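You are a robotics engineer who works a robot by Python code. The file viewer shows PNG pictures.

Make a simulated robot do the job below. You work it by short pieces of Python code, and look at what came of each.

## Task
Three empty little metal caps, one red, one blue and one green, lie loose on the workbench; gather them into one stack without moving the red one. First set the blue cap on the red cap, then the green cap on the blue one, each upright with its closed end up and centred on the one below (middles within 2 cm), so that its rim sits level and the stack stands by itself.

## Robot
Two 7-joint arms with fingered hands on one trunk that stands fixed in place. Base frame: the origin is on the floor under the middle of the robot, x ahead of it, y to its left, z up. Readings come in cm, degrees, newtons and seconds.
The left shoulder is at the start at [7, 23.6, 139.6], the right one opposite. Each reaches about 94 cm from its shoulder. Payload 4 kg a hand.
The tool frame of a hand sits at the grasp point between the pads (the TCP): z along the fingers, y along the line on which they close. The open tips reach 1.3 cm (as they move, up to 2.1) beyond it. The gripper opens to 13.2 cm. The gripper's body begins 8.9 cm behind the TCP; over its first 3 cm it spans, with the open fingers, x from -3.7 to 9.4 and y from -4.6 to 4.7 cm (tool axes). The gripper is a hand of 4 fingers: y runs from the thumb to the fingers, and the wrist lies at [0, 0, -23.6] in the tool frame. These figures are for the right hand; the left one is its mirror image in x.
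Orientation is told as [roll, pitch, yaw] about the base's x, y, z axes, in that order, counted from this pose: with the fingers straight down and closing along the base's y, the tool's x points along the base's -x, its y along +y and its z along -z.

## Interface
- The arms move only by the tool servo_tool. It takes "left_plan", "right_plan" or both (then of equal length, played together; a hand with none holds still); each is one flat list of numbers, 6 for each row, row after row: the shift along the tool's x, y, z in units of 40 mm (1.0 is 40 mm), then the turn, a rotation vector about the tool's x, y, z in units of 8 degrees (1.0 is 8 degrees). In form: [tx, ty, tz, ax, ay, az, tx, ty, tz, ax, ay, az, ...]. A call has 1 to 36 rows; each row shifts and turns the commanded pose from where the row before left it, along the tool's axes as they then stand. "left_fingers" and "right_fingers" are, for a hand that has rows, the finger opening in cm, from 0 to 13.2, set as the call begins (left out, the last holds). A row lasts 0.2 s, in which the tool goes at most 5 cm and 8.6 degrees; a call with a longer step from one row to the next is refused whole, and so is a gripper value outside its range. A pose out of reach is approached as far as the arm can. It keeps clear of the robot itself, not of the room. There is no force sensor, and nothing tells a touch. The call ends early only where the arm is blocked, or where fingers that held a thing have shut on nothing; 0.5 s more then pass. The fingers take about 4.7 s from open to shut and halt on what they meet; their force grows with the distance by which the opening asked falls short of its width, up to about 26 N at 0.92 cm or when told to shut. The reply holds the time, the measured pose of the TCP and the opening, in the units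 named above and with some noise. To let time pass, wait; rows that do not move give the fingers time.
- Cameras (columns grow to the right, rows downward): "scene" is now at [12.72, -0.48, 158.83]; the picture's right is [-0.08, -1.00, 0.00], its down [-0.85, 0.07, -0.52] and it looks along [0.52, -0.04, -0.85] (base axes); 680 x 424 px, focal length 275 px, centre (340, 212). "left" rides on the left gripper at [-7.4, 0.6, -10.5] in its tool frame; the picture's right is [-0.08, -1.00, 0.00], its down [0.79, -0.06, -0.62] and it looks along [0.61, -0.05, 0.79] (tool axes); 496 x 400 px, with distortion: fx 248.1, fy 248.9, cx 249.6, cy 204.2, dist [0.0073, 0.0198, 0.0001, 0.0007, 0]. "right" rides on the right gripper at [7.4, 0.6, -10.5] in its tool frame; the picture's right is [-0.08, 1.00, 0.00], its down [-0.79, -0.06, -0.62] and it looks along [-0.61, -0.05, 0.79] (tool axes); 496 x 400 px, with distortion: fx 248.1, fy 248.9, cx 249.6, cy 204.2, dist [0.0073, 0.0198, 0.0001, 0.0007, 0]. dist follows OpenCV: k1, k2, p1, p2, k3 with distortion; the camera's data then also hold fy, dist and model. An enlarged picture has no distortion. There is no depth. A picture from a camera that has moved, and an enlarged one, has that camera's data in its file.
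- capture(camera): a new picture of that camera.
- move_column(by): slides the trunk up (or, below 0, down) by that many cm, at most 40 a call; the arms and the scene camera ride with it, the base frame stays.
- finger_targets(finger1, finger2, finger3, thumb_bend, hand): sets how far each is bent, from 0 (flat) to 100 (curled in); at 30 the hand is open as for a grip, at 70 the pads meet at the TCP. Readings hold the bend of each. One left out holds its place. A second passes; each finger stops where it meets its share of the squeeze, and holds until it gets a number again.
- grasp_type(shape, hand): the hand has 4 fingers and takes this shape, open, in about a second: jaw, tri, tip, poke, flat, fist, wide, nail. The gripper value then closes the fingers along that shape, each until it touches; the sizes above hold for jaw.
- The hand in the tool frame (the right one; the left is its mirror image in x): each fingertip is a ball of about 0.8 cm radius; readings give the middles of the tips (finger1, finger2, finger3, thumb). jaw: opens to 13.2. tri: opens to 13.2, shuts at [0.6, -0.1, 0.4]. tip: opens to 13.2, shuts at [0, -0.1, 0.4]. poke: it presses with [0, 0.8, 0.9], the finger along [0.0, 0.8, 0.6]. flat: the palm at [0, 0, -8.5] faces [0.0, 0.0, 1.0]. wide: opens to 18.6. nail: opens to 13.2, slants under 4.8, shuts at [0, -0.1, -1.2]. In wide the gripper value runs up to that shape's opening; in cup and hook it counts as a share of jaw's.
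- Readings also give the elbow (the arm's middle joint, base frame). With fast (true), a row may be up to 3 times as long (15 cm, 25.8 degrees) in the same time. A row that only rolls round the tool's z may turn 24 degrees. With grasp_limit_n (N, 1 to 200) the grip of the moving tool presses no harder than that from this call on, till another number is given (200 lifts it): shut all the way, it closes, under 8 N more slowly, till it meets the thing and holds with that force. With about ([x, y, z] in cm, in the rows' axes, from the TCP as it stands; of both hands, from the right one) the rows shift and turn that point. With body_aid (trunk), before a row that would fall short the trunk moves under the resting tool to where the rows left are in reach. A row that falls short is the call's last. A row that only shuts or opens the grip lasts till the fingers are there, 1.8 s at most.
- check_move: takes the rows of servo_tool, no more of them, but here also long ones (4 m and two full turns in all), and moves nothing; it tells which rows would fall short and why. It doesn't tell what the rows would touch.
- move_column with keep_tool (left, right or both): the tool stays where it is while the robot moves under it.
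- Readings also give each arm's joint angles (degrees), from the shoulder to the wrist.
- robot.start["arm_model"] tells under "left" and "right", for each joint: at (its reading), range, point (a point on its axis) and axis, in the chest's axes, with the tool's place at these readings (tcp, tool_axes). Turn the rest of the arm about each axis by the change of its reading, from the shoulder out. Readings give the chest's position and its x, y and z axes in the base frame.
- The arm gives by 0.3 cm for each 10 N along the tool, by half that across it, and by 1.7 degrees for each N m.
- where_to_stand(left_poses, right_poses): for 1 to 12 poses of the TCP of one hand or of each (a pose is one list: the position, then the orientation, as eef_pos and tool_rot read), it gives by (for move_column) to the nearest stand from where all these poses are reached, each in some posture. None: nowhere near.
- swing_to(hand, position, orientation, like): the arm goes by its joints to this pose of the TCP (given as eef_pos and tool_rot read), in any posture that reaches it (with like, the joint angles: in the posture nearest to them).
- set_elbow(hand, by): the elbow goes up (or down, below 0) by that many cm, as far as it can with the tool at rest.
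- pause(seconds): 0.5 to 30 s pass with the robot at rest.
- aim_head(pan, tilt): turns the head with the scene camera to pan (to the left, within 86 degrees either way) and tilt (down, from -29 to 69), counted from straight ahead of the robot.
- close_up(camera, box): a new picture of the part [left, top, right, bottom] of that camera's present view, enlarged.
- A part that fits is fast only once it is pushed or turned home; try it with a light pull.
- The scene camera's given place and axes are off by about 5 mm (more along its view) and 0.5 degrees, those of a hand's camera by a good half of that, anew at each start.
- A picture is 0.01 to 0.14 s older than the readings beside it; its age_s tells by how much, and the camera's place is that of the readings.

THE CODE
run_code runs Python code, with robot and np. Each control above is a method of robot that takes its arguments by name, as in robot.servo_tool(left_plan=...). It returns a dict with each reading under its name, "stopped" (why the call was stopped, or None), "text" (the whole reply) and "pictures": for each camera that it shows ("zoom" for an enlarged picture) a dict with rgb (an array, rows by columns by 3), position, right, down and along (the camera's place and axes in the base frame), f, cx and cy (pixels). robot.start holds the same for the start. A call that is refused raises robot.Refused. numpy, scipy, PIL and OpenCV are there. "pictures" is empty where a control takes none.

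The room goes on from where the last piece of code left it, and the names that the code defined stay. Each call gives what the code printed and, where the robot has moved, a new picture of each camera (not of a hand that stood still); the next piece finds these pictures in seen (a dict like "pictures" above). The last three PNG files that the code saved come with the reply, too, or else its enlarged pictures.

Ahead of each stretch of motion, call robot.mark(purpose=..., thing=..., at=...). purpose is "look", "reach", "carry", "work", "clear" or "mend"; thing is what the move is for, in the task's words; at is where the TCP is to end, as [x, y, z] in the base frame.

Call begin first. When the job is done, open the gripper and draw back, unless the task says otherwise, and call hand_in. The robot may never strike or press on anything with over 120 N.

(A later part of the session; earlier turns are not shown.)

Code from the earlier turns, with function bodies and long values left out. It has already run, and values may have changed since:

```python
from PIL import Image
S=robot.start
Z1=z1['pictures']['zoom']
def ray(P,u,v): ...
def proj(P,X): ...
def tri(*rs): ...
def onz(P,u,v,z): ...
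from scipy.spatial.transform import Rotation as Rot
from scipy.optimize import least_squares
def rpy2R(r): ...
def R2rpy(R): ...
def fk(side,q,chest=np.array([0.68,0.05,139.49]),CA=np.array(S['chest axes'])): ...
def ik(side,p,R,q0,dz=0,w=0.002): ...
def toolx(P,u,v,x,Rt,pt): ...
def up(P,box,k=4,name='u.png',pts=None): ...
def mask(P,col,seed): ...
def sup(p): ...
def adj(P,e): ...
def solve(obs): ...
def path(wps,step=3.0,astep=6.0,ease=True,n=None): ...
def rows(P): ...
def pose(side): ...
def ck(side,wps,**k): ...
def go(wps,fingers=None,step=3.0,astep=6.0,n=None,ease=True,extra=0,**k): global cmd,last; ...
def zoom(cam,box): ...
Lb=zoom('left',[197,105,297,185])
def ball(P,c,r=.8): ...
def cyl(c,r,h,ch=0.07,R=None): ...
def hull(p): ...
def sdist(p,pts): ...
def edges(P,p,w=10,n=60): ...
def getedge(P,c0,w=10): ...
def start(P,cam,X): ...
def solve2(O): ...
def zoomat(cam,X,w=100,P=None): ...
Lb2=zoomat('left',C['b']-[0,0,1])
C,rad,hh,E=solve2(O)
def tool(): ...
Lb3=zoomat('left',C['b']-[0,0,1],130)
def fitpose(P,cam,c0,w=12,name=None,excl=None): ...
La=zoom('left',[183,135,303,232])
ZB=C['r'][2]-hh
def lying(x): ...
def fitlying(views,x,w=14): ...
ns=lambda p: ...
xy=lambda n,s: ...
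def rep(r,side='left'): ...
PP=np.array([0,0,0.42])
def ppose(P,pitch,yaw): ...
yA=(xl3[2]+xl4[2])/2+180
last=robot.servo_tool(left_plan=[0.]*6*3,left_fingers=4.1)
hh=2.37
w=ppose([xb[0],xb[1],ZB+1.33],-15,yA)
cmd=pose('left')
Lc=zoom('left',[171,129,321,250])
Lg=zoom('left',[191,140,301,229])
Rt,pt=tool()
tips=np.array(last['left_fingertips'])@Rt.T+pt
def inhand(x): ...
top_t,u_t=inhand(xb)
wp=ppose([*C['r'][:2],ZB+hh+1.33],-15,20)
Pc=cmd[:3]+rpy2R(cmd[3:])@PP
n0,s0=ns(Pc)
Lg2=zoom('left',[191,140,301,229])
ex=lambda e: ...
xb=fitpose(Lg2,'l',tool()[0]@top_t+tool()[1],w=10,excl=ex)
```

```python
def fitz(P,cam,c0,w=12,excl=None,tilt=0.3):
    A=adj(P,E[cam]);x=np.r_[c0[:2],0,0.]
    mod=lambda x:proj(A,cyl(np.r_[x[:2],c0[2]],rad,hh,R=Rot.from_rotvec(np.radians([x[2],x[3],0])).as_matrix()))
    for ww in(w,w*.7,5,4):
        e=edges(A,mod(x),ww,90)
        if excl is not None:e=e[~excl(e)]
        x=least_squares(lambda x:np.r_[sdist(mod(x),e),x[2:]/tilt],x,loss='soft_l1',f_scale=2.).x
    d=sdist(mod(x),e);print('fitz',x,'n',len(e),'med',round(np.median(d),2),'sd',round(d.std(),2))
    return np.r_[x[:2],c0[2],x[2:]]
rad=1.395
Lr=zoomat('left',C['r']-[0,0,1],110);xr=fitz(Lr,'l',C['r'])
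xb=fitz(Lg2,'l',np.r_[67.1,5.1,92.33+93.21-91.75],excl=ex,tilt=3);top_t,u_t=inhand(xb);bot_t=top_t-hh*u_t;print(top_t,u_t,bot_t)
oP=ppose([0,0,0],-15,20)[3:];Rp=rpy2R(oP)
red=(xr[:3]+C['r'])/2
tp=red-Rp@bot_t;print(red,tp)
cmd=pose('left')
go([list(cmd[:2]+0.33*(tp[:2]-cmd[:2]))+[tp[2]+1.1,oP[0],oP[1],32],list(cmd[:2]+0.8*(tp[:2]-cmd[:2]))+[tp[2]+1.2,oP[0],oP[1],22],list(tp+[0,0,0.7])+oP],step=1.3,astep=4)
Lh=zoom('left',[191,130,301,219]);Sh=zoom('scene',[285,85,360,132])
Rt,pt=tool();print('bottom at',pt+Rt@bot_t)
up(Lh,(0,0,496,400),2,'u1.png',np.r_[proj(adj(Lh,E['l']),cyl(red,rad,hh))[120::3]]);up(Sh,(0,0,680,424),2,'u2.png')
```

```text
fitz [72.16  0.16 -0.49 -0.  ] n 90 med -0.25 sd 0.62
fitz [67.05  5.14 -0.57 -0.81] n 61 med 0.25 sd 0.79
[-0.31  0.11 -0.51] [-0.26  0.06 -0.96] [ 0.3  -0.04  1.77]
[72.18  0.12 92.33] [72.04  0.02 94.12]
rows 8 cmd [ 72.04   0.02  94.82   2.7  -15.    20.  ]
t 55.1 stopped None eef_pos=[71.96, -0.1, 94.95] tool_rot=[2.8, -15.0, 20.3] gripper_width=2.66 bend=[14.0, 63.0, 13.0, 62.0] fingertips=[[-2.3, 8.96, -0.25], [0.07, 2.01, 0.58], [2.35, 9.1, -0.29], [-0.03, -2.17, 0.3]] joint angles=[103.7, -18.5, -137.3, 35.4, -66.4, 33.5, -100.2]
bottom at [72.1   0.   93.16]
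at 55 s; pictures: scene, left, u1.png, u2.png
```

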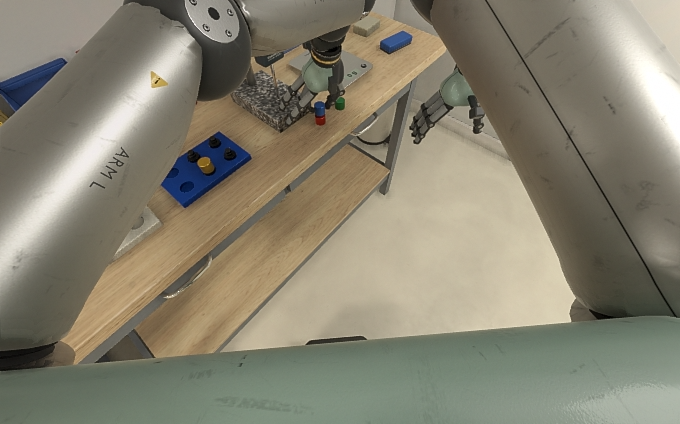

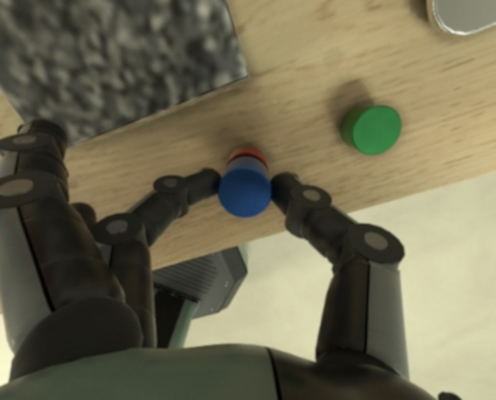

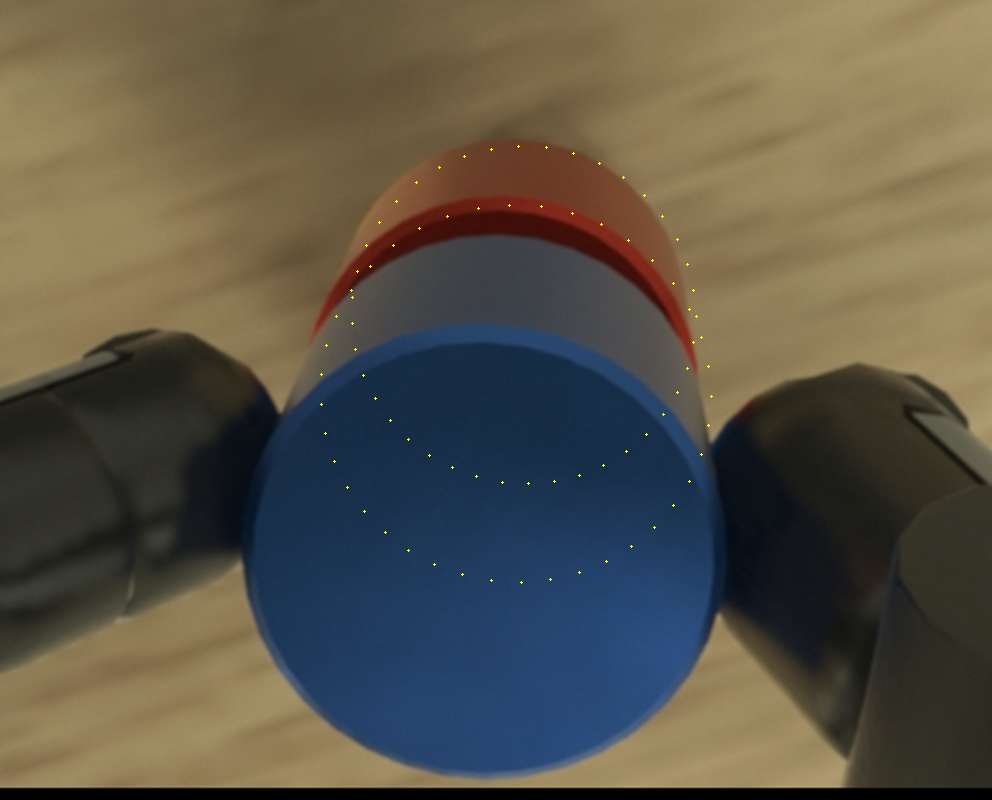

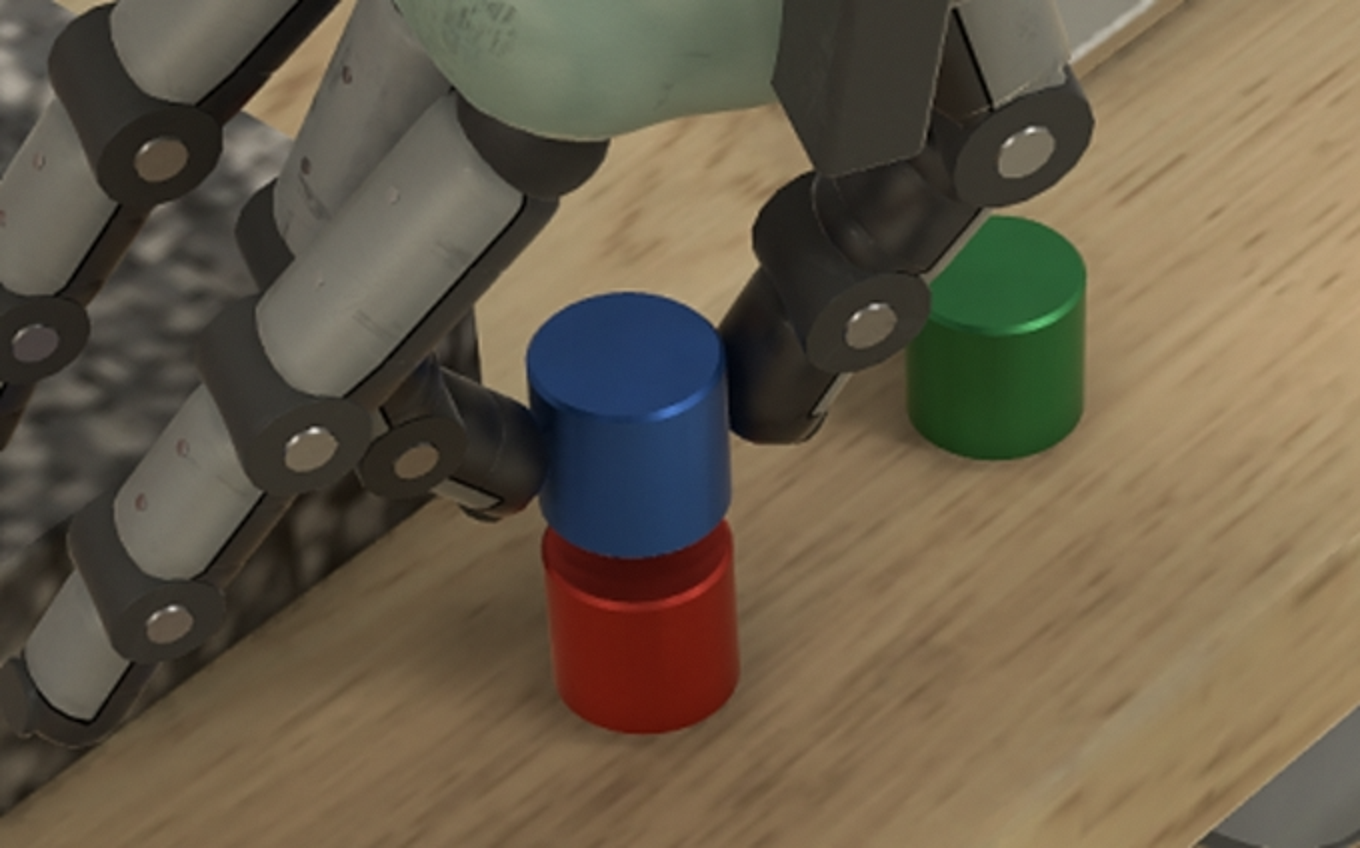

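```python
def inside(P,cam,c,m=3):
    p=proj(adj(P,E[cam]),cyl(c,rad,hh));return lambda e:sdist(p,e)<m
def relative(Lh,Sh,low,upc,exL,exS,exLowS=None):
    rs=[]
    for P,cam,exu in((Lh,'l',exL),(Sh,'s',exS)):
        xu=fitz(P,cam,upc,w=10,excl=exu,tilt=1.0)
        ins=inside(P,cam,xu[:3],4)
        exl=ins if cam=='l' or exLowS is None else (lambda e:ins(e)|exLowS(e))
        xl_=fitz(P,cam,low,w=10,excl=exl,tilt=0.02)
        u=Rot.from_rotvec(np.radians([xu[3],xu[4],0])).apply([0,0,1.]);b=xu[:3]-hh*u
        o=adj(P,E[cam])['position'];d=(b-o)/np.linalg.norm(b-o)
        print(cam,'rel at assumed z',b-xl_[:3]);rs.append((o-xl_[:3],d))
        A=adj(P,E[cam]);up(P,(0,0,P['rgb'].shape[1],P['rgb'].shape[0]),2,'rel_'+cam+'.png',np.r_[proj(A,cyl(xu[:3],rad,hh))[120::4],proj(A,cyl(xl_[:3],rad,hh))[120::4]])
    return tri(*rs)
rel=relative(Lh,Sh,red,pt+Rt@top_t,lambda e:abs(e[:,1]-235)<85,lambda e:(e[:,1]>155)&(e[:,1]<250))
print(rel)
Lgr=zoomat('left',C['g']-[0,0,1],110);xg=fitz(Lgr,'l',C['g'])
```

```text
fitz [72.09  0.18  0.44 -1.28] n 51 med 0.2 sd 0.76
fitz [72.19  0.23 -0.   -0.  ] n 45 med 0.23 sd 0.87
l rel at assumed z [-0.04 -0.03  0.83]
fitz [72.36 -0.03  0.09 -0.68] n 44 med 0.17 sd 0.46
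fitz [72.37  0.02 -0.   -0.  ] n 63 med -0.5 sd 0.57
s rel at assumed z [ 0.02 -0.04  0.83]
(array([-0.03, -0.03,  0.87]), [np.float64(0.007165664584843814), np.float64(0.007165664584843172)])
fitz [77.84 -5.49 -0.02 -0.  ] n 90 med -0.02 sd 0.37
at 55 s; pictures: rel_l.png, rel_s.png
```

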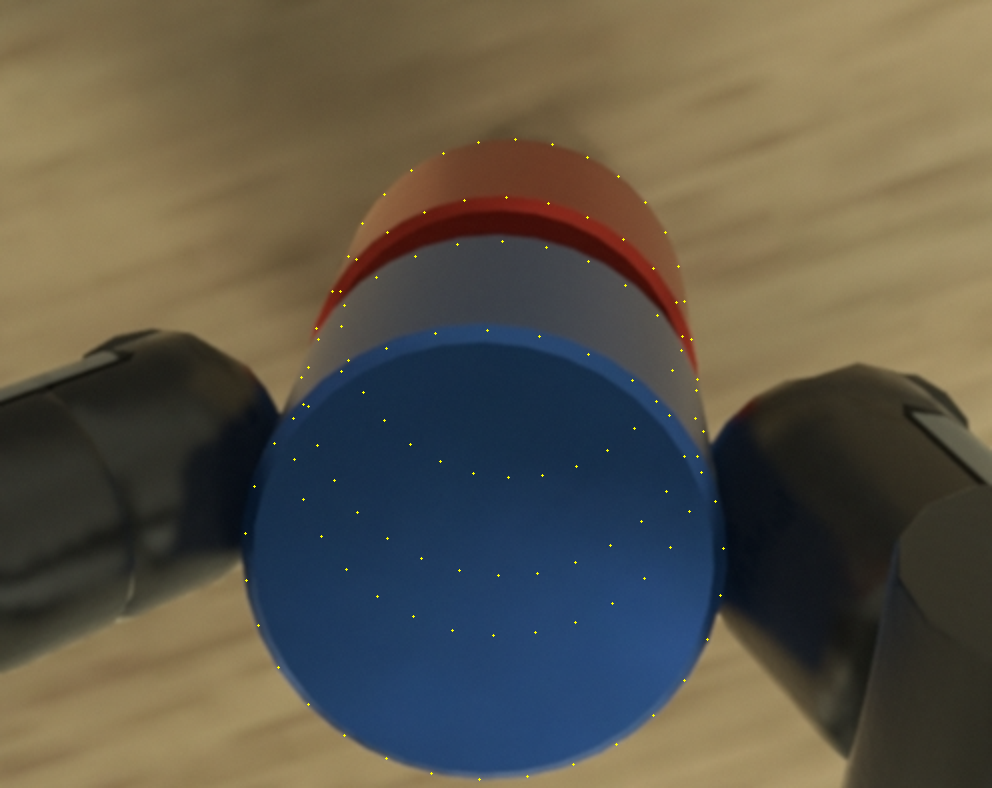

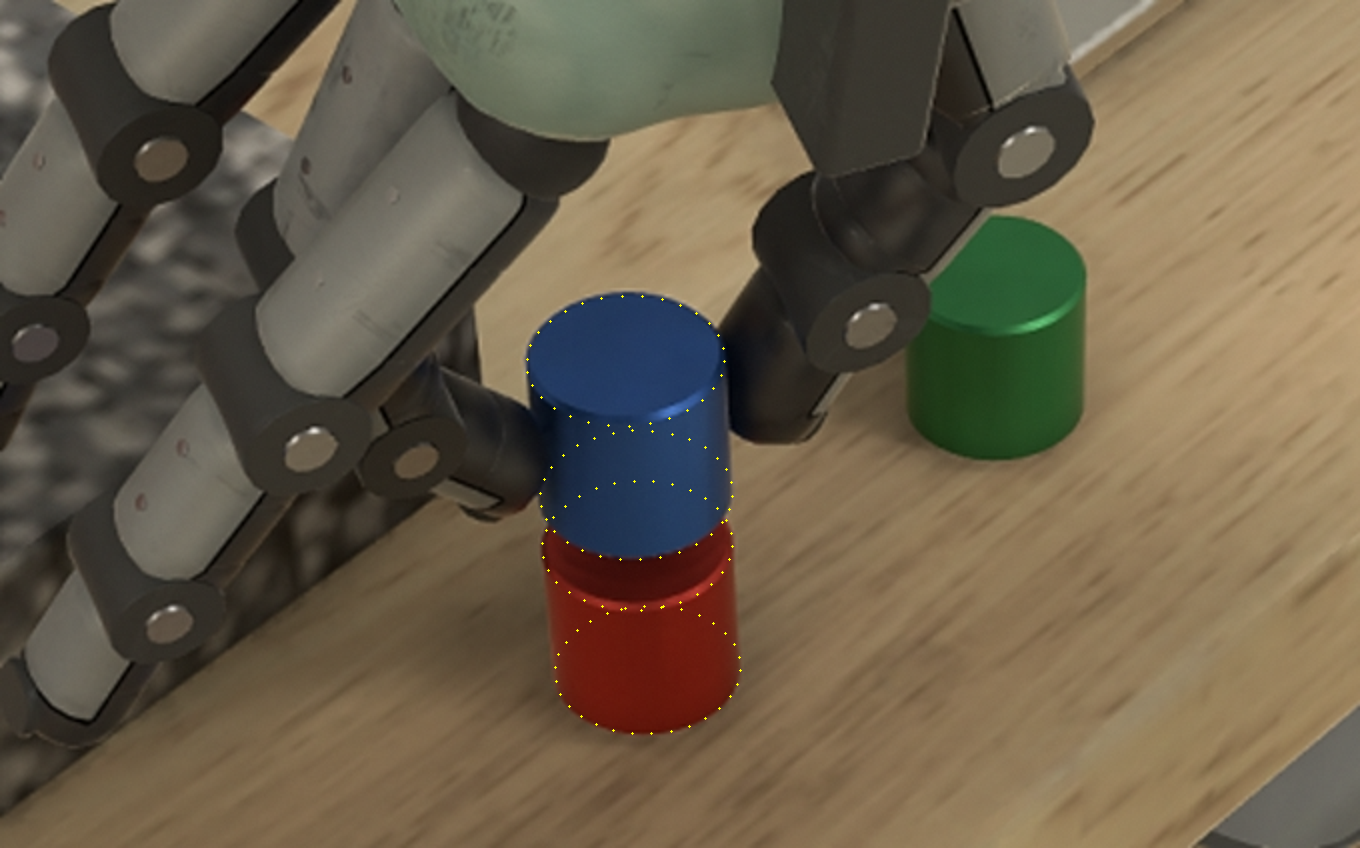

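```python
go([list(cmd[:3]+[0.04,0.03,-0.85])+oP],n=4)
Lh=zoom('left',[191,130,301,219]);Sh=zoom('scene',[285,85,360,132])
Rt,pt=tool();print('bottom at',pt+Rt@bot_t)
rel=relative(Lh,Sh,red,pt+Rt@top_t,lambda e:abs(e[:,1]-235)<85,lambda e:(e[:,1]>180)&(e[:,1]<275));print(rel)
up(Sh,(160,130,480,400),3,'u2.png')
```

```text
rows 4 cmd [ 72.08   0.05  93.97   2.7  -15.    20.  ]
t 56.4 stopped None eef_pos=[72.17, -0.04, 93.92] tool_rot=[2.8, -14.9, 20.0] gripper_width=2.67 bend=[14.0, 63.0, 13.0, 62.0] fingertips=[[-2.3, 8.96, -0.25], [0.07, 2.01, 0.58], [2.35, 9.1, -0.29], [-0.03, -2.17, 0.3]] joint angles=[102.7, -18.7, -137.7, 35.0, -65.6, 33.2, -100.2]
bottom at [72.31  0.06 92.13]
fitz [72.16 -0.01  0.9  -2.39] n 50 med 0.18 sd 0.84
fitz [72.22  0.06 -0.   -0.  ] n 41 med 0.23 sd 0.7
l rel at assumed z [ 0.03 -0.03 -0.2 ]
fitz [72.6  -0.11  2.22 -2.11] n 43 med 1.32 sd 1.5
fitz [72.36 -0.01 -0.   -0.  ] n 57 med -0.29 sd 0.74
s rel at assumed z [ 0.32 -0.01 -0.2 ]
(array([ 0.09, -0.01, -0.  ]), [np.float64(0.000245952902048133), np.float64(0.0002459529020480347)])
at 56 s; pictures: scene, left, rel_l.png, rel_s.png, u2.png
```

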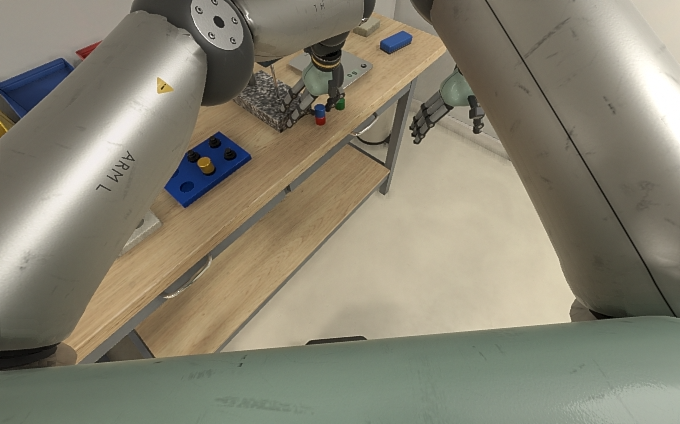

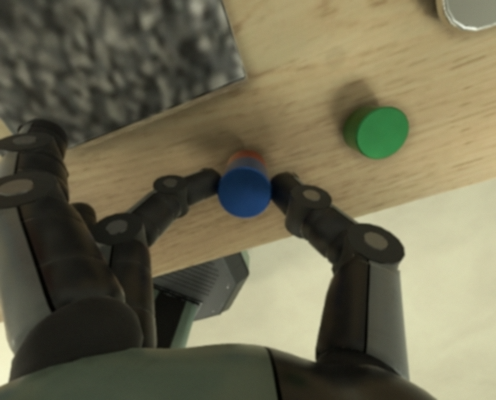

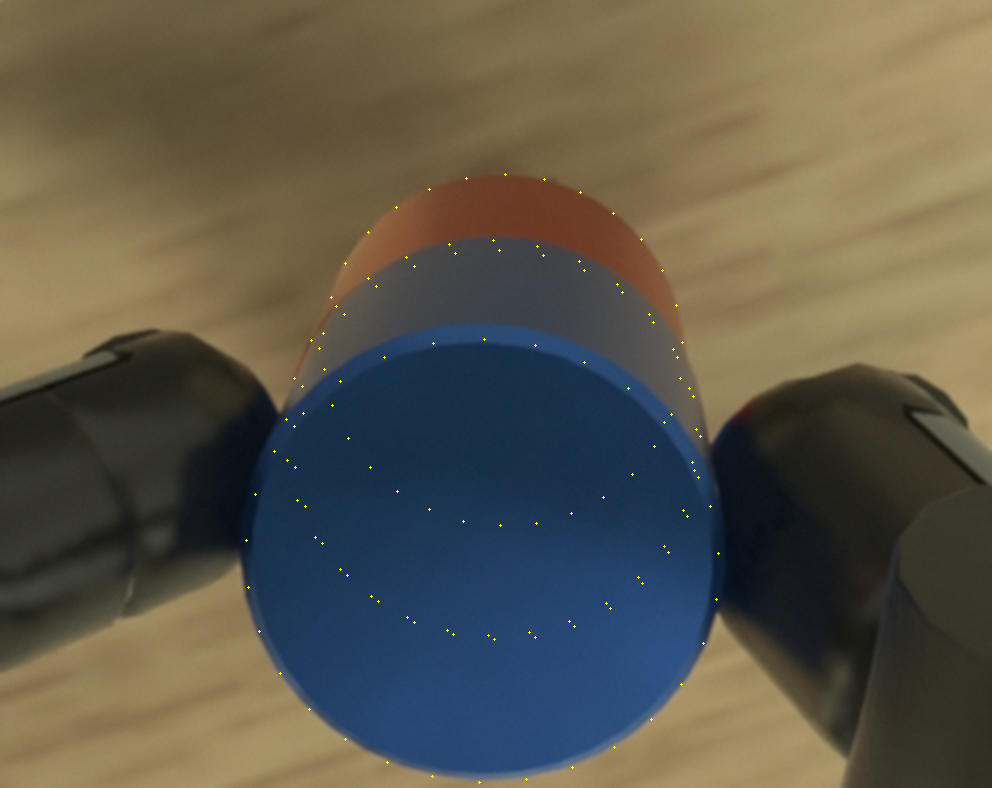

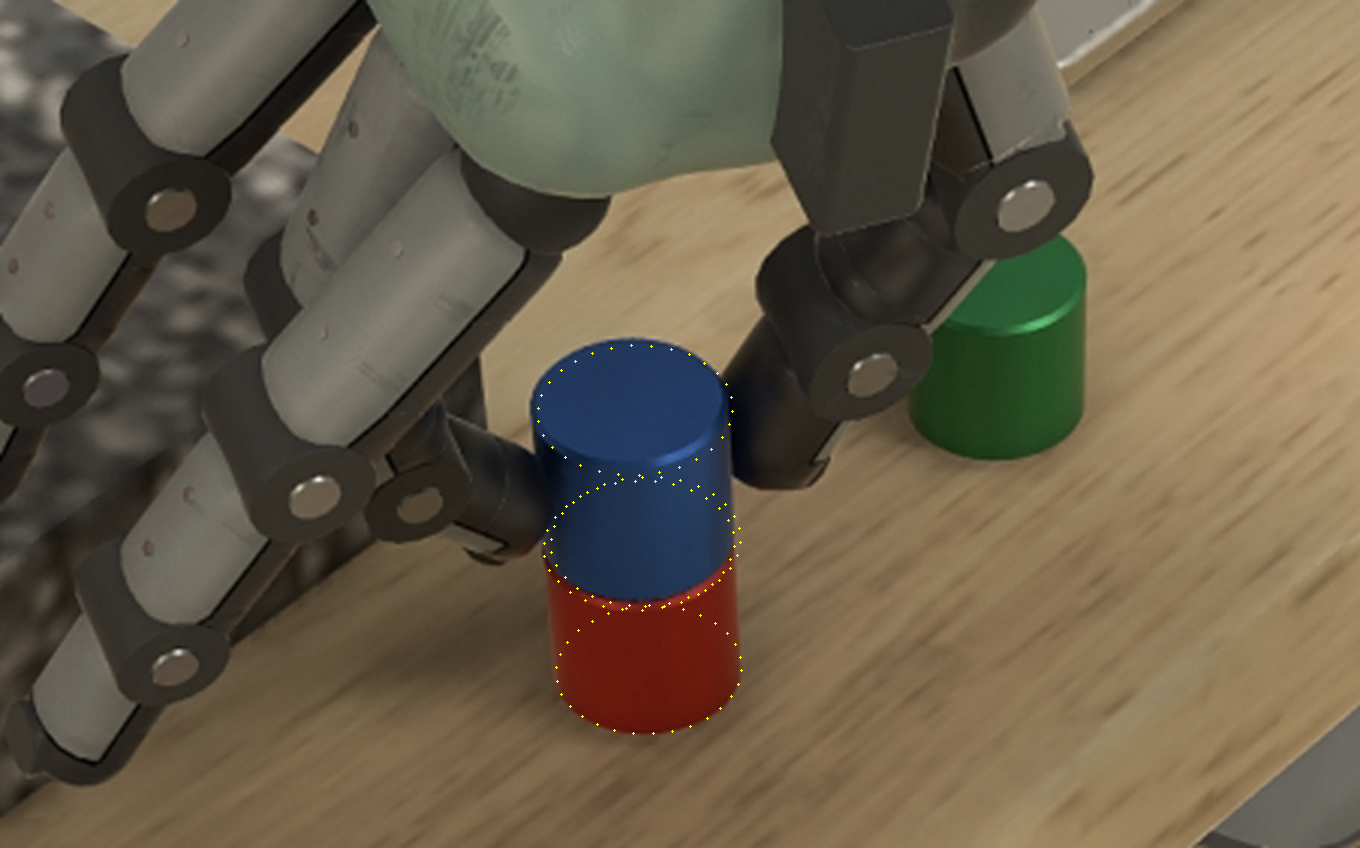

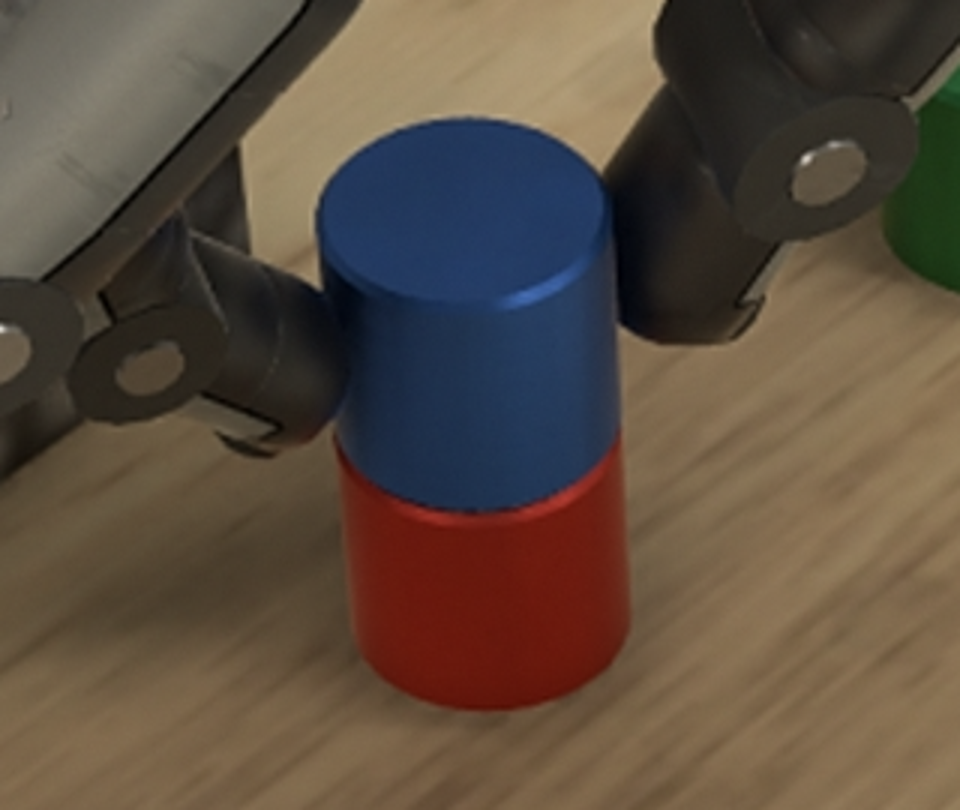

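```python
robot.mark(purpose='clear',thing='blue cap',at=[72.0,0.0,97.8])
last=robot.servo_tool(left_plan=[0.]*6*4,left_fingers=4.6);rep(last)
Sh=zoom('scene',[285,85,360,132]);up(Sh,(160,130,480,400),2,'u2.png')
Lk=last['pictures']['left'] if 'left' in last['pictures'] else robot.capture(camera='left')['pictures']['left']
print('granite R corner',ns(onz(adj(Z1,E['s']),289,168,ZB)),tri(ray(adj(Z1,E['s']),285,116),ray(adj(seen['left'],E['l']),244,77)))
print('scale corner',ns(onz(adj(Z1,E['s']),430,62,ZB+.3)),ns(onz(adj(Z1,E['s']),315,0,ZB+.3)))
def sd_box(Q,lo,hi):
    d=np.maximum(np.array(lo)-Q,Q-np.array(hi));return np.linalg.norm(np.maximum(d,0),axis=1)+np.minimum(d.max(1),0)
def sd_cyl(Q,c,r,z0,z1):
    d=np.stack([np.linalg.norm(Q[:,:2]-c,axis=1)-r,np.maximum(z0-Q[:,2],Q[:,2]-z1)],1);return np.linalg.norm(np.maximum(d,0),axis=1)+np.minimum(d.max(1),0)
def handpts(op,held=False):
    segs=[]
    for x in(-2.3,2.3):
        for t in([x,10.3,-1.2],[x,8.9,-0.2]): segs.append(([x,3.2,-9.3],t,0.95))
    y=op/2+.8
    segs+=[([0,3.2,-9.3],[0,5.1,-4.5],1),([0,5.1,-4.5],[0,y+1.3,-1.5],1),([0,y+1.3,-1.5],[0,y,.5],.85),([0,-3,-9.3],[0,-5.2,-4.4],1.1),([0,-5.2,-4.4],[0,-y-.6,-1.7],1.1),([0,-y-.6,-1.7],[0,-y-.16,.35],.96),([-4,.6,-12],[-8,.6,-10.5],1.8),([0,0,-13],[0,0,-13.1],5.),([0,0,-13],[0,0,-24],3.6)]
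    p=np.concatenate([np.linspace(a,b,12) for a,b,r in segs]);return p,np.repeat([s[2] for s in segs],12)
def clear(P,op,green=True,ntop=2):
    hp,hr=handpts(op);best={}
    Pd=np.concatenate([np.linspace(a,b,4) for a,b in zip(P[:-1],P[1:])])
    for i,p in enumerate(Pd):
        W=hp@rpy2R(p[3:]).T+p[:3];Q=np.c_[ns(W.T).T,W[:,2]]
        ob=dict(granite=sd_box(Q,[56.2,-52.7,80],[77,-41,93.7]),gauge=sd_box(Q,[60,-50.2,104.3],[64.5,-43.5,116]),probe=sd_cyl(Q,[62.2,-46.95],.4,93,105),scale=sd_box(Q,[55,-82,80],[77,-63.3,91.5]),stack=sd_cyl(Q,ns(red),1.4,80,ZB+ntop*hh),bench=Q[:,2]-ZB)
        if green:ob['green']=sd_cyl(Q,ns(xg),1.4,80,ZB+hh)
        for k,v in ob.items():
            m=(v-hr).min()
            if k not in best or m<best[k][0]:best[k]=(round(float(m),2),i//4)
    return best
Pc=cmd[:3]+rpy2R(cmd[3:])@PP
for yg,pg in((-42,-27),(-40,-25),(-40,-26),(-45,-28)):
    W1=[ppose([*Pc[:2],96.6],-15.5,19),ppose([*xy(50.6,-54),97.8],-21,3),ppose([*xy(51,-58.2),97.0],pg,yg+6),ppose([*xg[:2],94.0],pg,yg),ppose([*xg[:2],ZB+1.33],pg,yg)]
    P1=path([cmd]+W1,2,7,False)
    W2=[ppose([*xg[:2],95.0],pg,yg),ppose([*xy(50.9,-57),97.5],pg,yg+18),ppose([*xy(51,-52.5),97.6],pg,2),ppose([*red[:2],96.1],pg,5)]
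    P2=path([P1[-1]]+W2,2,7,False)
    print(yg,pg,clear(P1,4.6),clear(P2,2.7,False),robot.check_move(left_plan=rows(P1)+rows(P2))['text'].split('\n')[0],sep='\n  ')
    print('  ',ik('left',np.array(W1[-1][:3]),rpy2R(W1[-1][3:]),np.array(last['left_joint angles']),-16.7)[:2])
```

```text
t 58.3 stopped None eef_pos=[72.15, -0.05, 93.89] tool_rot=[2.8, -14.9, 20.0] gripper_width=4.56 bend=[1.0, 56.0, 1.0, 56.0] fingertips=[[-2.28, 10.23, -1.15], [-0.07, 3.16, 0.47], [2.33, 10.31, -1.22], [-0.06, -3.17, 0.43]] joint angles=[102.7, -18.7, -137.7, 35.0, -65.6, 33.2, -100.2]
granite R corner [ 56.21 -52.83] (array([77.14,  2.31, 93.89]), [np.float64(0.009024720561363319), np.float64(0.009024720561363176)])
scale corner [ 55.4  -63.77] [ 63.84 -63.26]
-42
  -27
  {'granite': (0.51, 0), 'gauge': (2.12, 5), 'probe': (2.26, 4), 'scale': (2.77, 12), 'stack': (0.84, 0), 'bench': (0.26, 12), 'green': (0.85, 12)}
  {'granite': (0.88, 0), 'gauge': (2.05, 6), 'probe': (1.71, 7), 'scale': (2.77, 0), 'stack': (0.66, 9), 'bench': (0.26, 0)}
  every row is in reach
   (array([ 102.21,   -8.57, -141.81,   46.6 ,  -26.62,   27.45, -140.94]), np.float64(0.0006838313107726755))
-40
  -25
  {'granite': (0.51, 0), 'gauge': (2.14, 6), 'probe': (2.26, 4), 'scale': (2.97, 12), 'stack': (0.84, 0), 'bench': (0.29, 12), 'green': (0.85, 12)}
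  {'granite': (0.77, 0), 'gauge': (2.07, 6), 'probe': (1.68, 7), 'scale': (2.97, 0), 'stack': (0.65, 8), 'bench': (0.33, 0)}
  every row is in reach
   (array([ 101.41,  -10.85, -142.79,   42.81,  -29.15,   30.39, -139.85]), np.float64(0.0005516788307715838))
-40
  -26
  {'granite': (0.51, 0), 'gauge': (2.14, 6), 'probe': (2.26, 4), 'scale': (3.01, 12), 'stack': (0.84, 0), 'bench': (0.29, 12), 'green': (0.85, 12)}
  {'granite': (0.71, 0), 'gauge': (2.07, 5), 'probe': (1.7, 6), 'scale': (3.01, 0), 'stack': (0.65, 8), 'bench': (0.31, 0)}
  every row is in reach
   (array([ 101.9 ,   -9.82, -142.11,   44.89,  -28.41,   28.42, -139.57]), np.float64(0.0006197640623228373))
-45
  -28
  {'granite': (0.51, 0), 'gauge': (2.09, 5), 'probe': (2.26, 4), 'scale': (2.42, 12), 'stack': (0.84, 0), 'bench': (0.22, 12), 'green': (0.85, 12)}
  {'granite': (1.13, 0), 'gauge': (2.03, 6), 'probe': (1.7, 7), 'scale': (2.42, 0), 'stack': (0.66, 9), 'bench': (0.22, 0)}
  every row is in reach
   (array([ 102.33,   -7.29, -141.75,   47.83,  -24.32,   27.24, -143.22]), np.float64(0.0007358970837101905))
at 58 s; pictures: scene, left, u2.png
```

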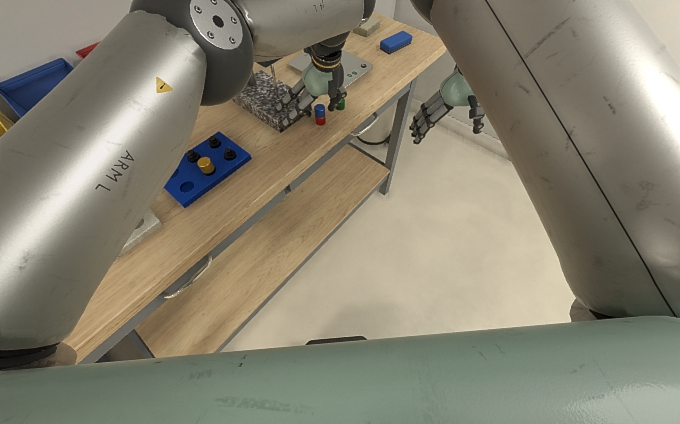

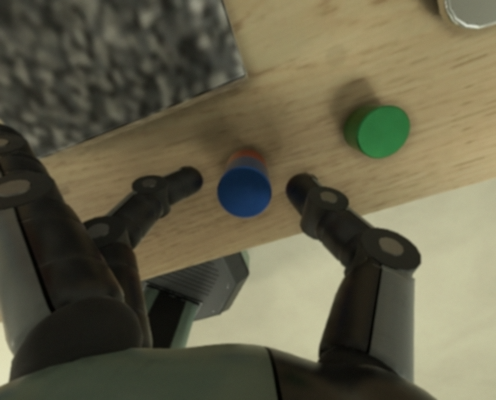

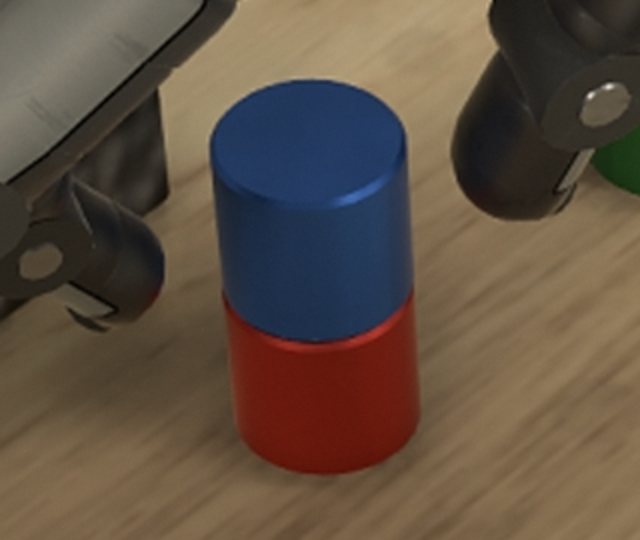

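```python
yg,pg=-44,-25.5
W1=[ppose([*Pc[:2],96.4],-15.5,19.5),ppose([*xy(50.6,-54),97.8],-21,3),ppose([*xy(51,-58.4),96.8],pg,yg+5),ppose([*xg[:2],94.0],pg,yg),ppose([*xg[:2],ZB+1.42],pg,yg)]
print(clear(path([cmd]+W1,1.3,6),4.6))
robot.mark(purpose='reach',thing='green cap',at=[float(x) for x in W1[-1][:3]])
go(W1,step=1.3,astep=6)
Lc=zoom('left',[171,129,321,250])
xg2=fitpose(Lc,'l',xg[:3],w=14,name='u1.png')
Rt,pt=tool();tips=np.array(last['left_fingertips'])@Rt.T+pt;print(tips)
pp=pt+Rt@PP;ug=Rot.from_rotvec(np.radians([xg2[3],xg2[4],0])).apply([0,0,1.])
print('pinch',pp,'cap - pinch (level frame)',rpy2R([0,0,yg]).T@(xg2[:3]-ug*1.0-pp))
xg3=fitz(Lc,'l',xg[:3]);print(rpy2R([0,0,yg]).T@(xg3[:3]-[0,0,1]-pp))
Sc=zoom('scene',[290,70,380,126]);Image.fromarray(Sc['rgb']).save('u2.png')
```

```text
{'granite': (0.51, 0), 'gauge': (2.14, 9), 'probe': (2.27, 8), 'scale': (2.49, 20), 'stack': (0.84, 0), 'bench': (0.38, 20), 'green': (0.85, 19)}
rows 21 cmd [ 77.69  -5.38  91.79   2.7  -25.5  -44.  ]
t 63.3 stopped None eef_pos=[77.66, -5.38, 91.82] tool_rot=[2.4, -25.3, -43.7] gripper_width=4.56 bend=[1.0, 56.0, 1.0, 56.0] fingertips=[[-2.28, 10.23, -1.15], [-0.07, 3.16, 0.47], [2.33, 10.31, -1.22], [-0.06, -3.17, 0.43]] joint angles=[99.5, -7.7, -131.6, 41.9, -38.2, 26.7, -153.8]
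fit [78.04 -5.51 92.24  1.97  1.63] 90 of 90
[[85.69  1.02 94.22]
 [80.   -3.23 91.55]
 [82.71  3.97 92.32]
 [75.7  -7.86 91.34]]
pinch [77.8  -5.49 91.44] cap - pinch (level frame) [-0.14  0.16  0.2 ]
fitz [78.05 -5.52  1.61  1.64] n 90 med -0.51 sd 0.3
[-0.2   0.15  0.11]
at 63 s; pictures: scene, left, u1.png, u2.png
```

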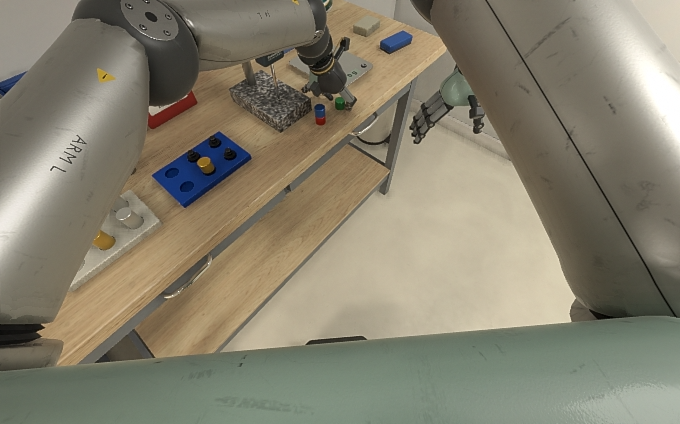

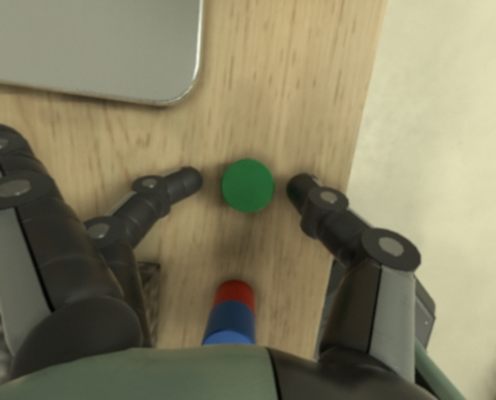

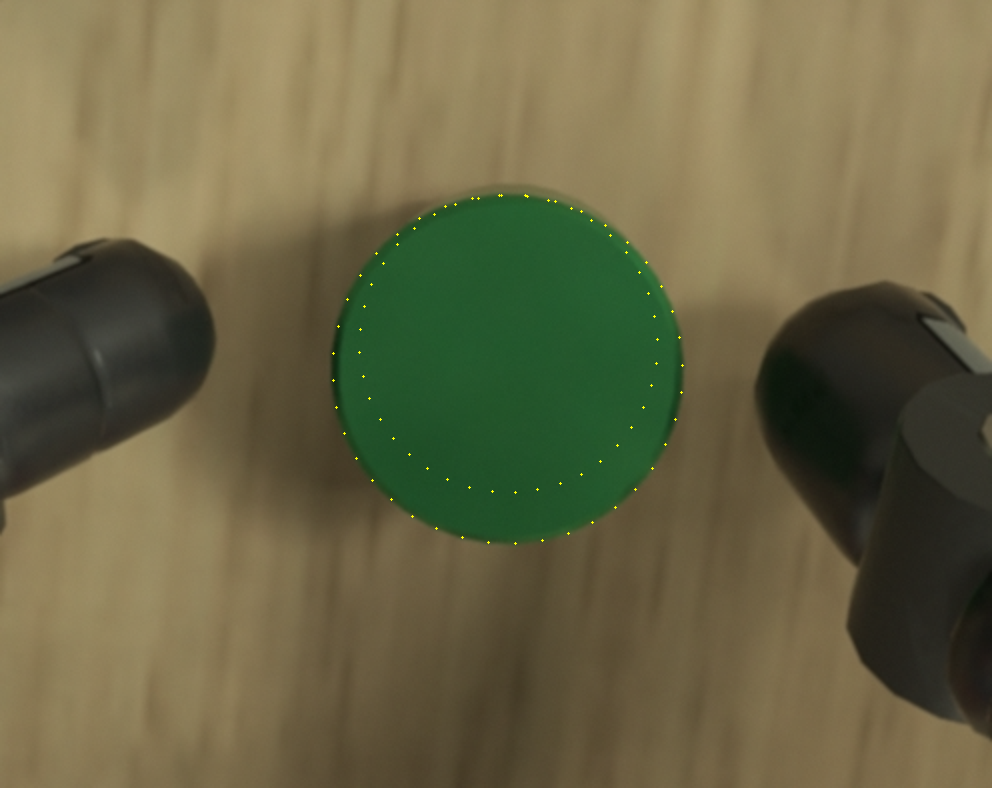

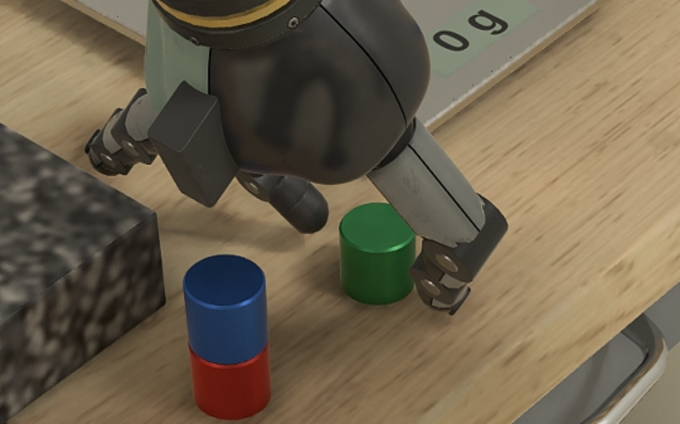

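```python
def mount(P,Rt,pt):
    return Rt.T@(P['position']-pt),Rt.T@np.stack([P['right'],P['down'],P['along']],1)
print(mount(Lc,Rt,pt)[0],mount(last['pictures']['left'],Rt,pt)[0],mount(seen['left'],Rt,pt)[0],mount(S['pictures']['left'],rpy2R(S['left_tool_rot']),np.array(S['left_eef_pos']))[0])
mp,mR=mount(last['pictures']['left'],Rt,pt)
def toolfrom(P):
    R=np.stack([P['right'],P['down'],P['along']],1)@mR.T;return R,P['position']-R@mp
R2,p2=toolfrom(Lc);print(p2,R2rpy(R2))
xg3=fitz(Lc,'l',xg[:3]-[0,0,.05],tilt=0.01,excl=lambda e:e[:,1]<115)
print(rpy2R([0,0,yg]).T@(xg3[:3]-[0,0,1]-(p2+R2@PP)))
```

```text
Traceback (most recent call last):
  File "code41", line 4, in <module>
    print(mount(Lc,Rt,pt)[0],mount(last['pictures']['left'],Rt,pt)[0],mount(seen['left'],Rt,pt)[0],mount(S['pictures']['left'],rpy2R(S['left_tool_rot']),np.array(S['left_eef_pos']))[0])
                                   ~~~~~~~~~~~~~~~~^^^^^^^^
KeyError: 'left'
at 63 s; pictures: none, as the robot has not moved
```

```python
mp,mR=mount(S['pictures']['left'],rpy2R(S['left_tool_rot']),np.array(S['left_eef_pos']))
print(mp,mount(Lc,Rt,pt)[0],mount(seen['left'],Rt,pt)[0])
samples=[(S['pictures']['left'],S['left_eef_pos'],S['left_tool_rot']),(Lb,[65.48,5.18,97.23],[0.3,-12,27.8]),(Lb2,[66.27,5.8,92.2],[-.2,-12.4,27.8]),(Lb3,[66.49,5.76,92.16],[-.2,-12.4,27.8]),(La,[72.12,-.29,95.09],[-.3,-12,14.2]),(Lg,[61.21,10.5,91.75],[2.6,-14.9,45.8]),(Lg2,[66.98,4.97,93.21],[2.7,-15.1,39.9]),(Lgr,[71.96,-.1,94.95],[2.8,-15,20.3]),(Lh,[72.17,-.04,93.92],[2.8,-14.9,20]),(Lc,list(pt),last['left_tool_rot'])]
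ms=[mount(P,rpy2R(r),np.array(p)) for P,p,r in samples]
print(np.array([m[0] for m in ms]))
mp=np.mean([m[0] for m in ms],0);mR=Rot.from_matrix([m[1] for m in ms]).mean().as_matrix();print(mp)
def toolfrom(P):
    R=np.stack([P['right'],P['down'],P['along']],1)@mR.T;return R,P['position']-R@mp
R2,p2=toolfrom(Lc);print(p2,R2rpy(R2))
xg3=fitz(Lc,'l',xg[:3]-[0,0,.05],tilt=0.01,excl=lambda e:e[:,1]<115)
print(rpy2R([0,0,yg]).T@(xg3[:3]-[0,0,1]-(p2+R2@PP)))
A=adj(Lc,E['l']);t2=np.array([[0,3.1,.5],[0,-3.22,.37]])@R2.T+p2
up(Lc,(0,0,496,400),2,'u1.png',np.concatenate([proj(A,cyl(xg3[:3],rad,hh))[120::4],ball(A,t2[0]),ball(A,t2[1],.96),proj(A,np.linspace(t2[0],t2[1],30)),proj(A,xg3[:3]-[0,0,.9])]))
```

```text
[ -7.6    0.71 -10.5 ] [ -7.52   0.76 -10.55] [ -7.52   0.76 -10.55]
[[ -7.6    0.71 -10.5 ]
 [ -7.37   0.48 -10.56]
 [ -7.57   0.5  -10.43]
 [ -7.51   0.4  -10.44]
 [ -7.35   0.59 -10.52]
 [ -7.56   0.44 -10.53]
 [ -7.57   0.53 -10.57]
 [ -7.64   0.72 -10.52]
 [ -7.52   0.52 -10.71]
 [ -7.52   0.76 -10.55]]
[ -7.52   0.56 -10.53]
[77.78 -5.2  91.85] [  2.54 -25.17 -43.69]
fitz [78.04 -5.51  0.   -0.  ] n 70 med -0.01 sd 0.2
[-0.22 -0.07  0.19]
at 63 s; pictures: u1.png
```

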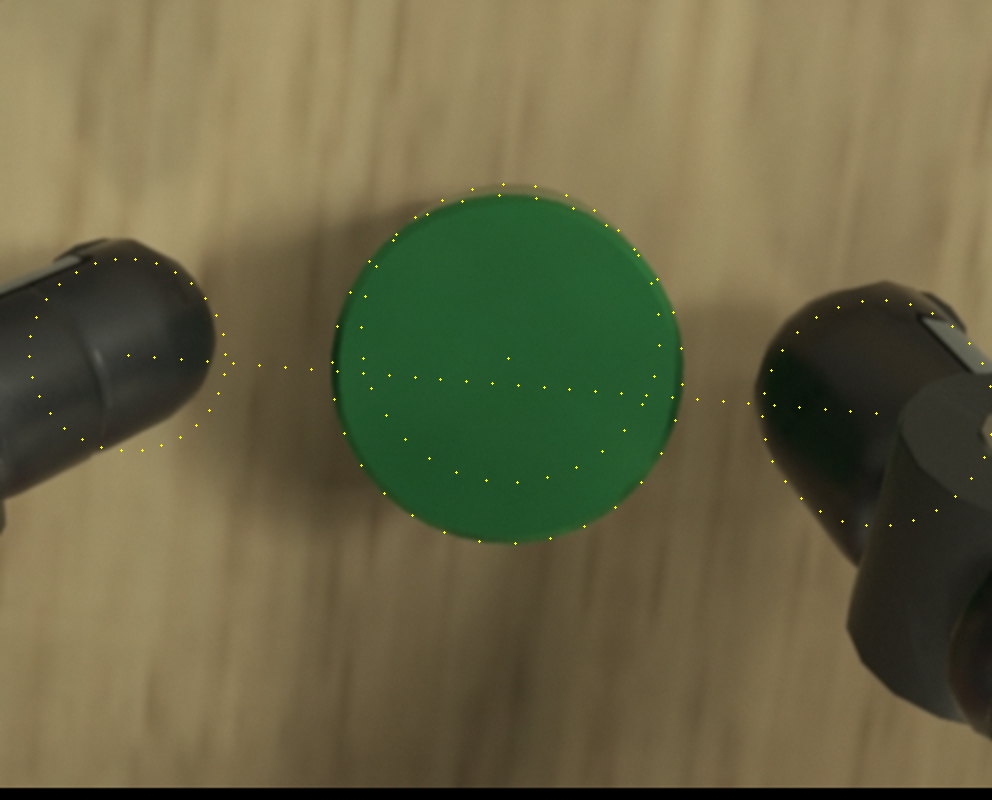

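```python
d=rpy2R([0,0,yg])@[-0.16,-0.1,0.1]
go([list(cmd[:3]+d)+list(cmd[3:])],fingers=2.2,n=1,extra=9,grasp_limit_n=3)
Gg=zoom('left',[191,140,301,229]);R2,p2=toolfrom(Gg)
xg4=fitz(Gg,'l',np.r_[(p2+R2@PP)[:2],92.3],w=20,tilt=0.01,excl=lambda e:(abs(e[:,1]-205)<62)|(e[:,1]<100))
print(p2,rpy2R([0,0,yg]).T@(xg4[:3]-[0,0,1]-(p2+R2@PP)))
A=adj(Gg,E['l']);up(Gg,(0,0,496,400),2,'u1.png',proj(A,cyl(xg4[:3],rad,hh))[120::4])
Sc=zoom('scene',[300,80,370,124]);Image.fromarray(Sc['rgb']).save('u2.png')
```

```text
rows 1 cmd [ 77.74  -5.56  91.69   2.7  -25.5  -44.  ]
t 65.4 stopped None eef_pos=[77.68, -5.68, 91.91] tool_rot=[2.4, -25.3, -43.7] gripper_width=2.74 bend=[12.0, 63.0, 13.0, 62.0] fingertips=[[-2.28, 9.32, -0.44], [0.07, 1.93, 0.45], [2.26, 9.16, -0.34], [-0.06, -2.13, 0.38]] joint angles=[99.2, -8.3, -131.9, 40.9, -38.1, 27.2, -153.8]
fitz [77.98 -5.49 -0.    0.  ] n 51 med 0.14 sd 1.35
[77.83 -5.45 91.82] [0.05 0.06 0.14]
at 65 s; pictures: scene, left, u1.png, u2.png
```

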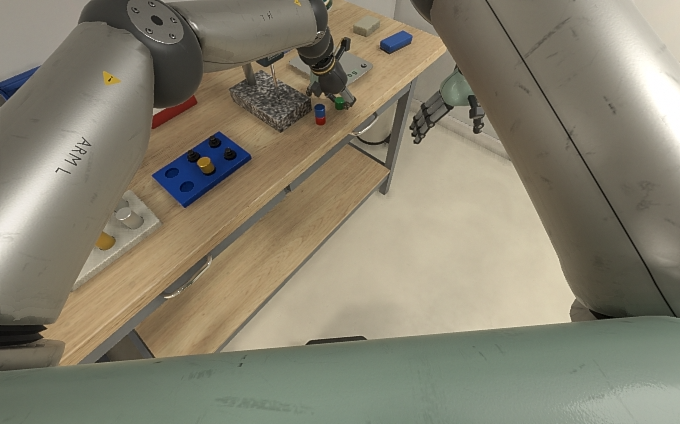

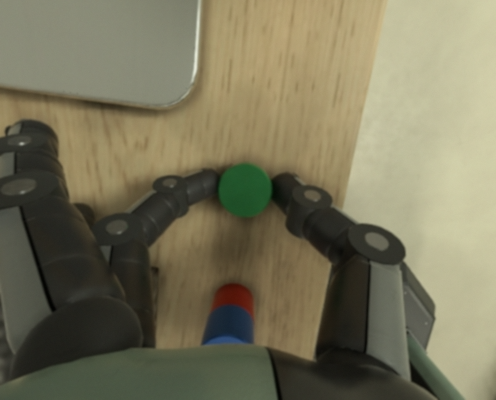

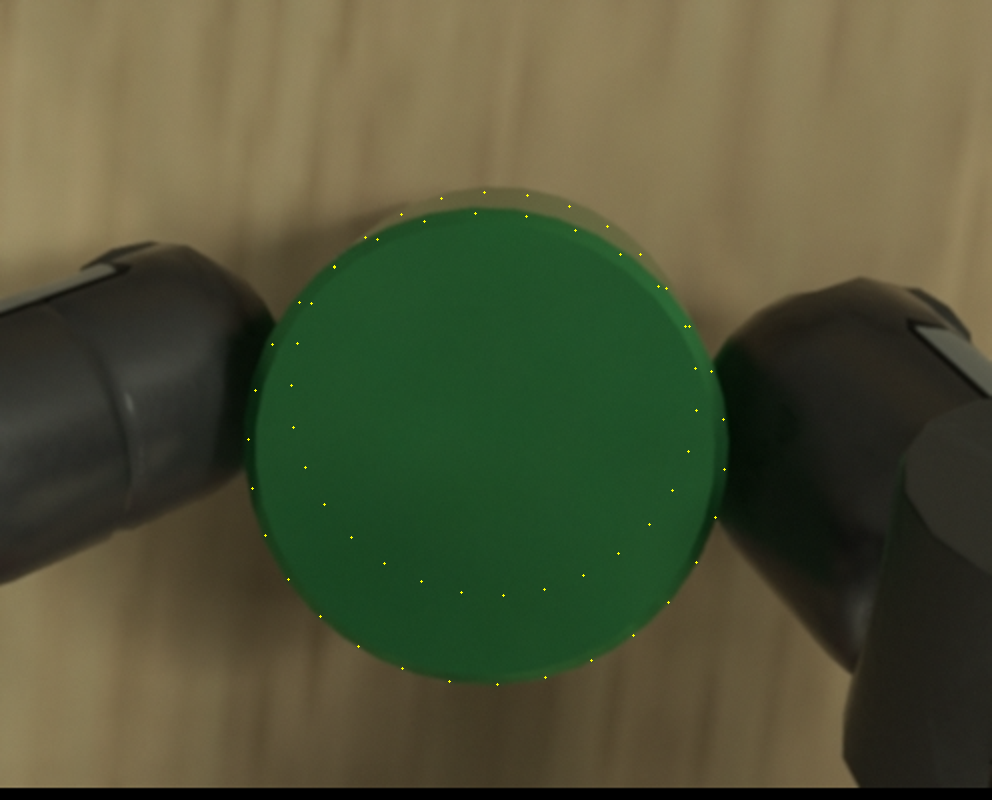

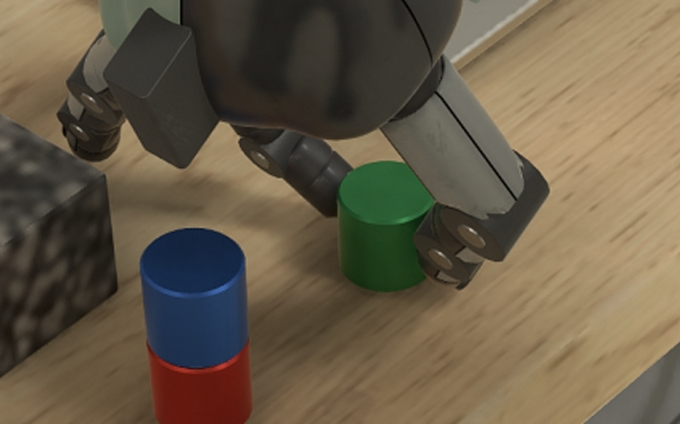

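```python
top_t=R2.T@(xg4[:3]+[0,0,.05]-p2);u_t=R2.T@[0,0,1.];bot_t=top_t-hh*u_t
Pc=cmd[:3]+rpy2R(cmd[3:])@PP
oP=ppose([0,0,0],pg,6)[3:];Rp=rpy2R(oP);blue=np.r_[72.22,0.12,ZB+2*hh]
tp=blue-Rp@bot_t;print(tp)
W2=[ppose([*Pc[:2],94.8],pg,yg),ppose([*xy(50.9,-57.2),97.5],pg,yg+18),ppose([*xy(50.9,-52.8),97.8],pg,2),list(tp+[0,0,0.8])+oP]
print(clear(path([cmd]+W2,1.2,6),2.7,False))
robot.mark(purpose='carry',thing='green cap',at=[float(x) for x in tp])
go(W2,step=1.2,astep=6)
Lh=zoom('left',[191,130,301,219]);Sh=zoom('scene',[283,80,363,130])
Image.fromarray(Lh['rgb']).save('u1.png');up(Sh,(0,0,680,424),2,'u2.png')
```

```text
[72.09  0.02 96.57]
{'granite': (1.37, 0), 'gauge': (1.95, 10), 'probe': (1.8, 11), 'scale': (2.3, 0), 'stack': (1.47, 15), 'bench': (0.32, 0)}
rows 16 cmd [ 72.09   0.02  97.37   2.7  -25.5    6.  ]
t 69.2 stopped None eef_pos=[72.09, 0.02, 97.42] tool_rot=[2.5, -25.2, 6.1] gripper_width=2.74 bend=[12.0, 63.0, 14.0, 62.0] fingertips=[[-2.31, 9.15, -0.32], [0.07, 1.93, 0.45], [2.26, 9.16, -0.34], [-0.06, -2.13, 0.38]] joint angles=[108.3, -4.4, -119.6, 61.0, -65.9, 5.7, -105.9]
at 69 s; pictures: scene, left, u1.png, u2.png
```

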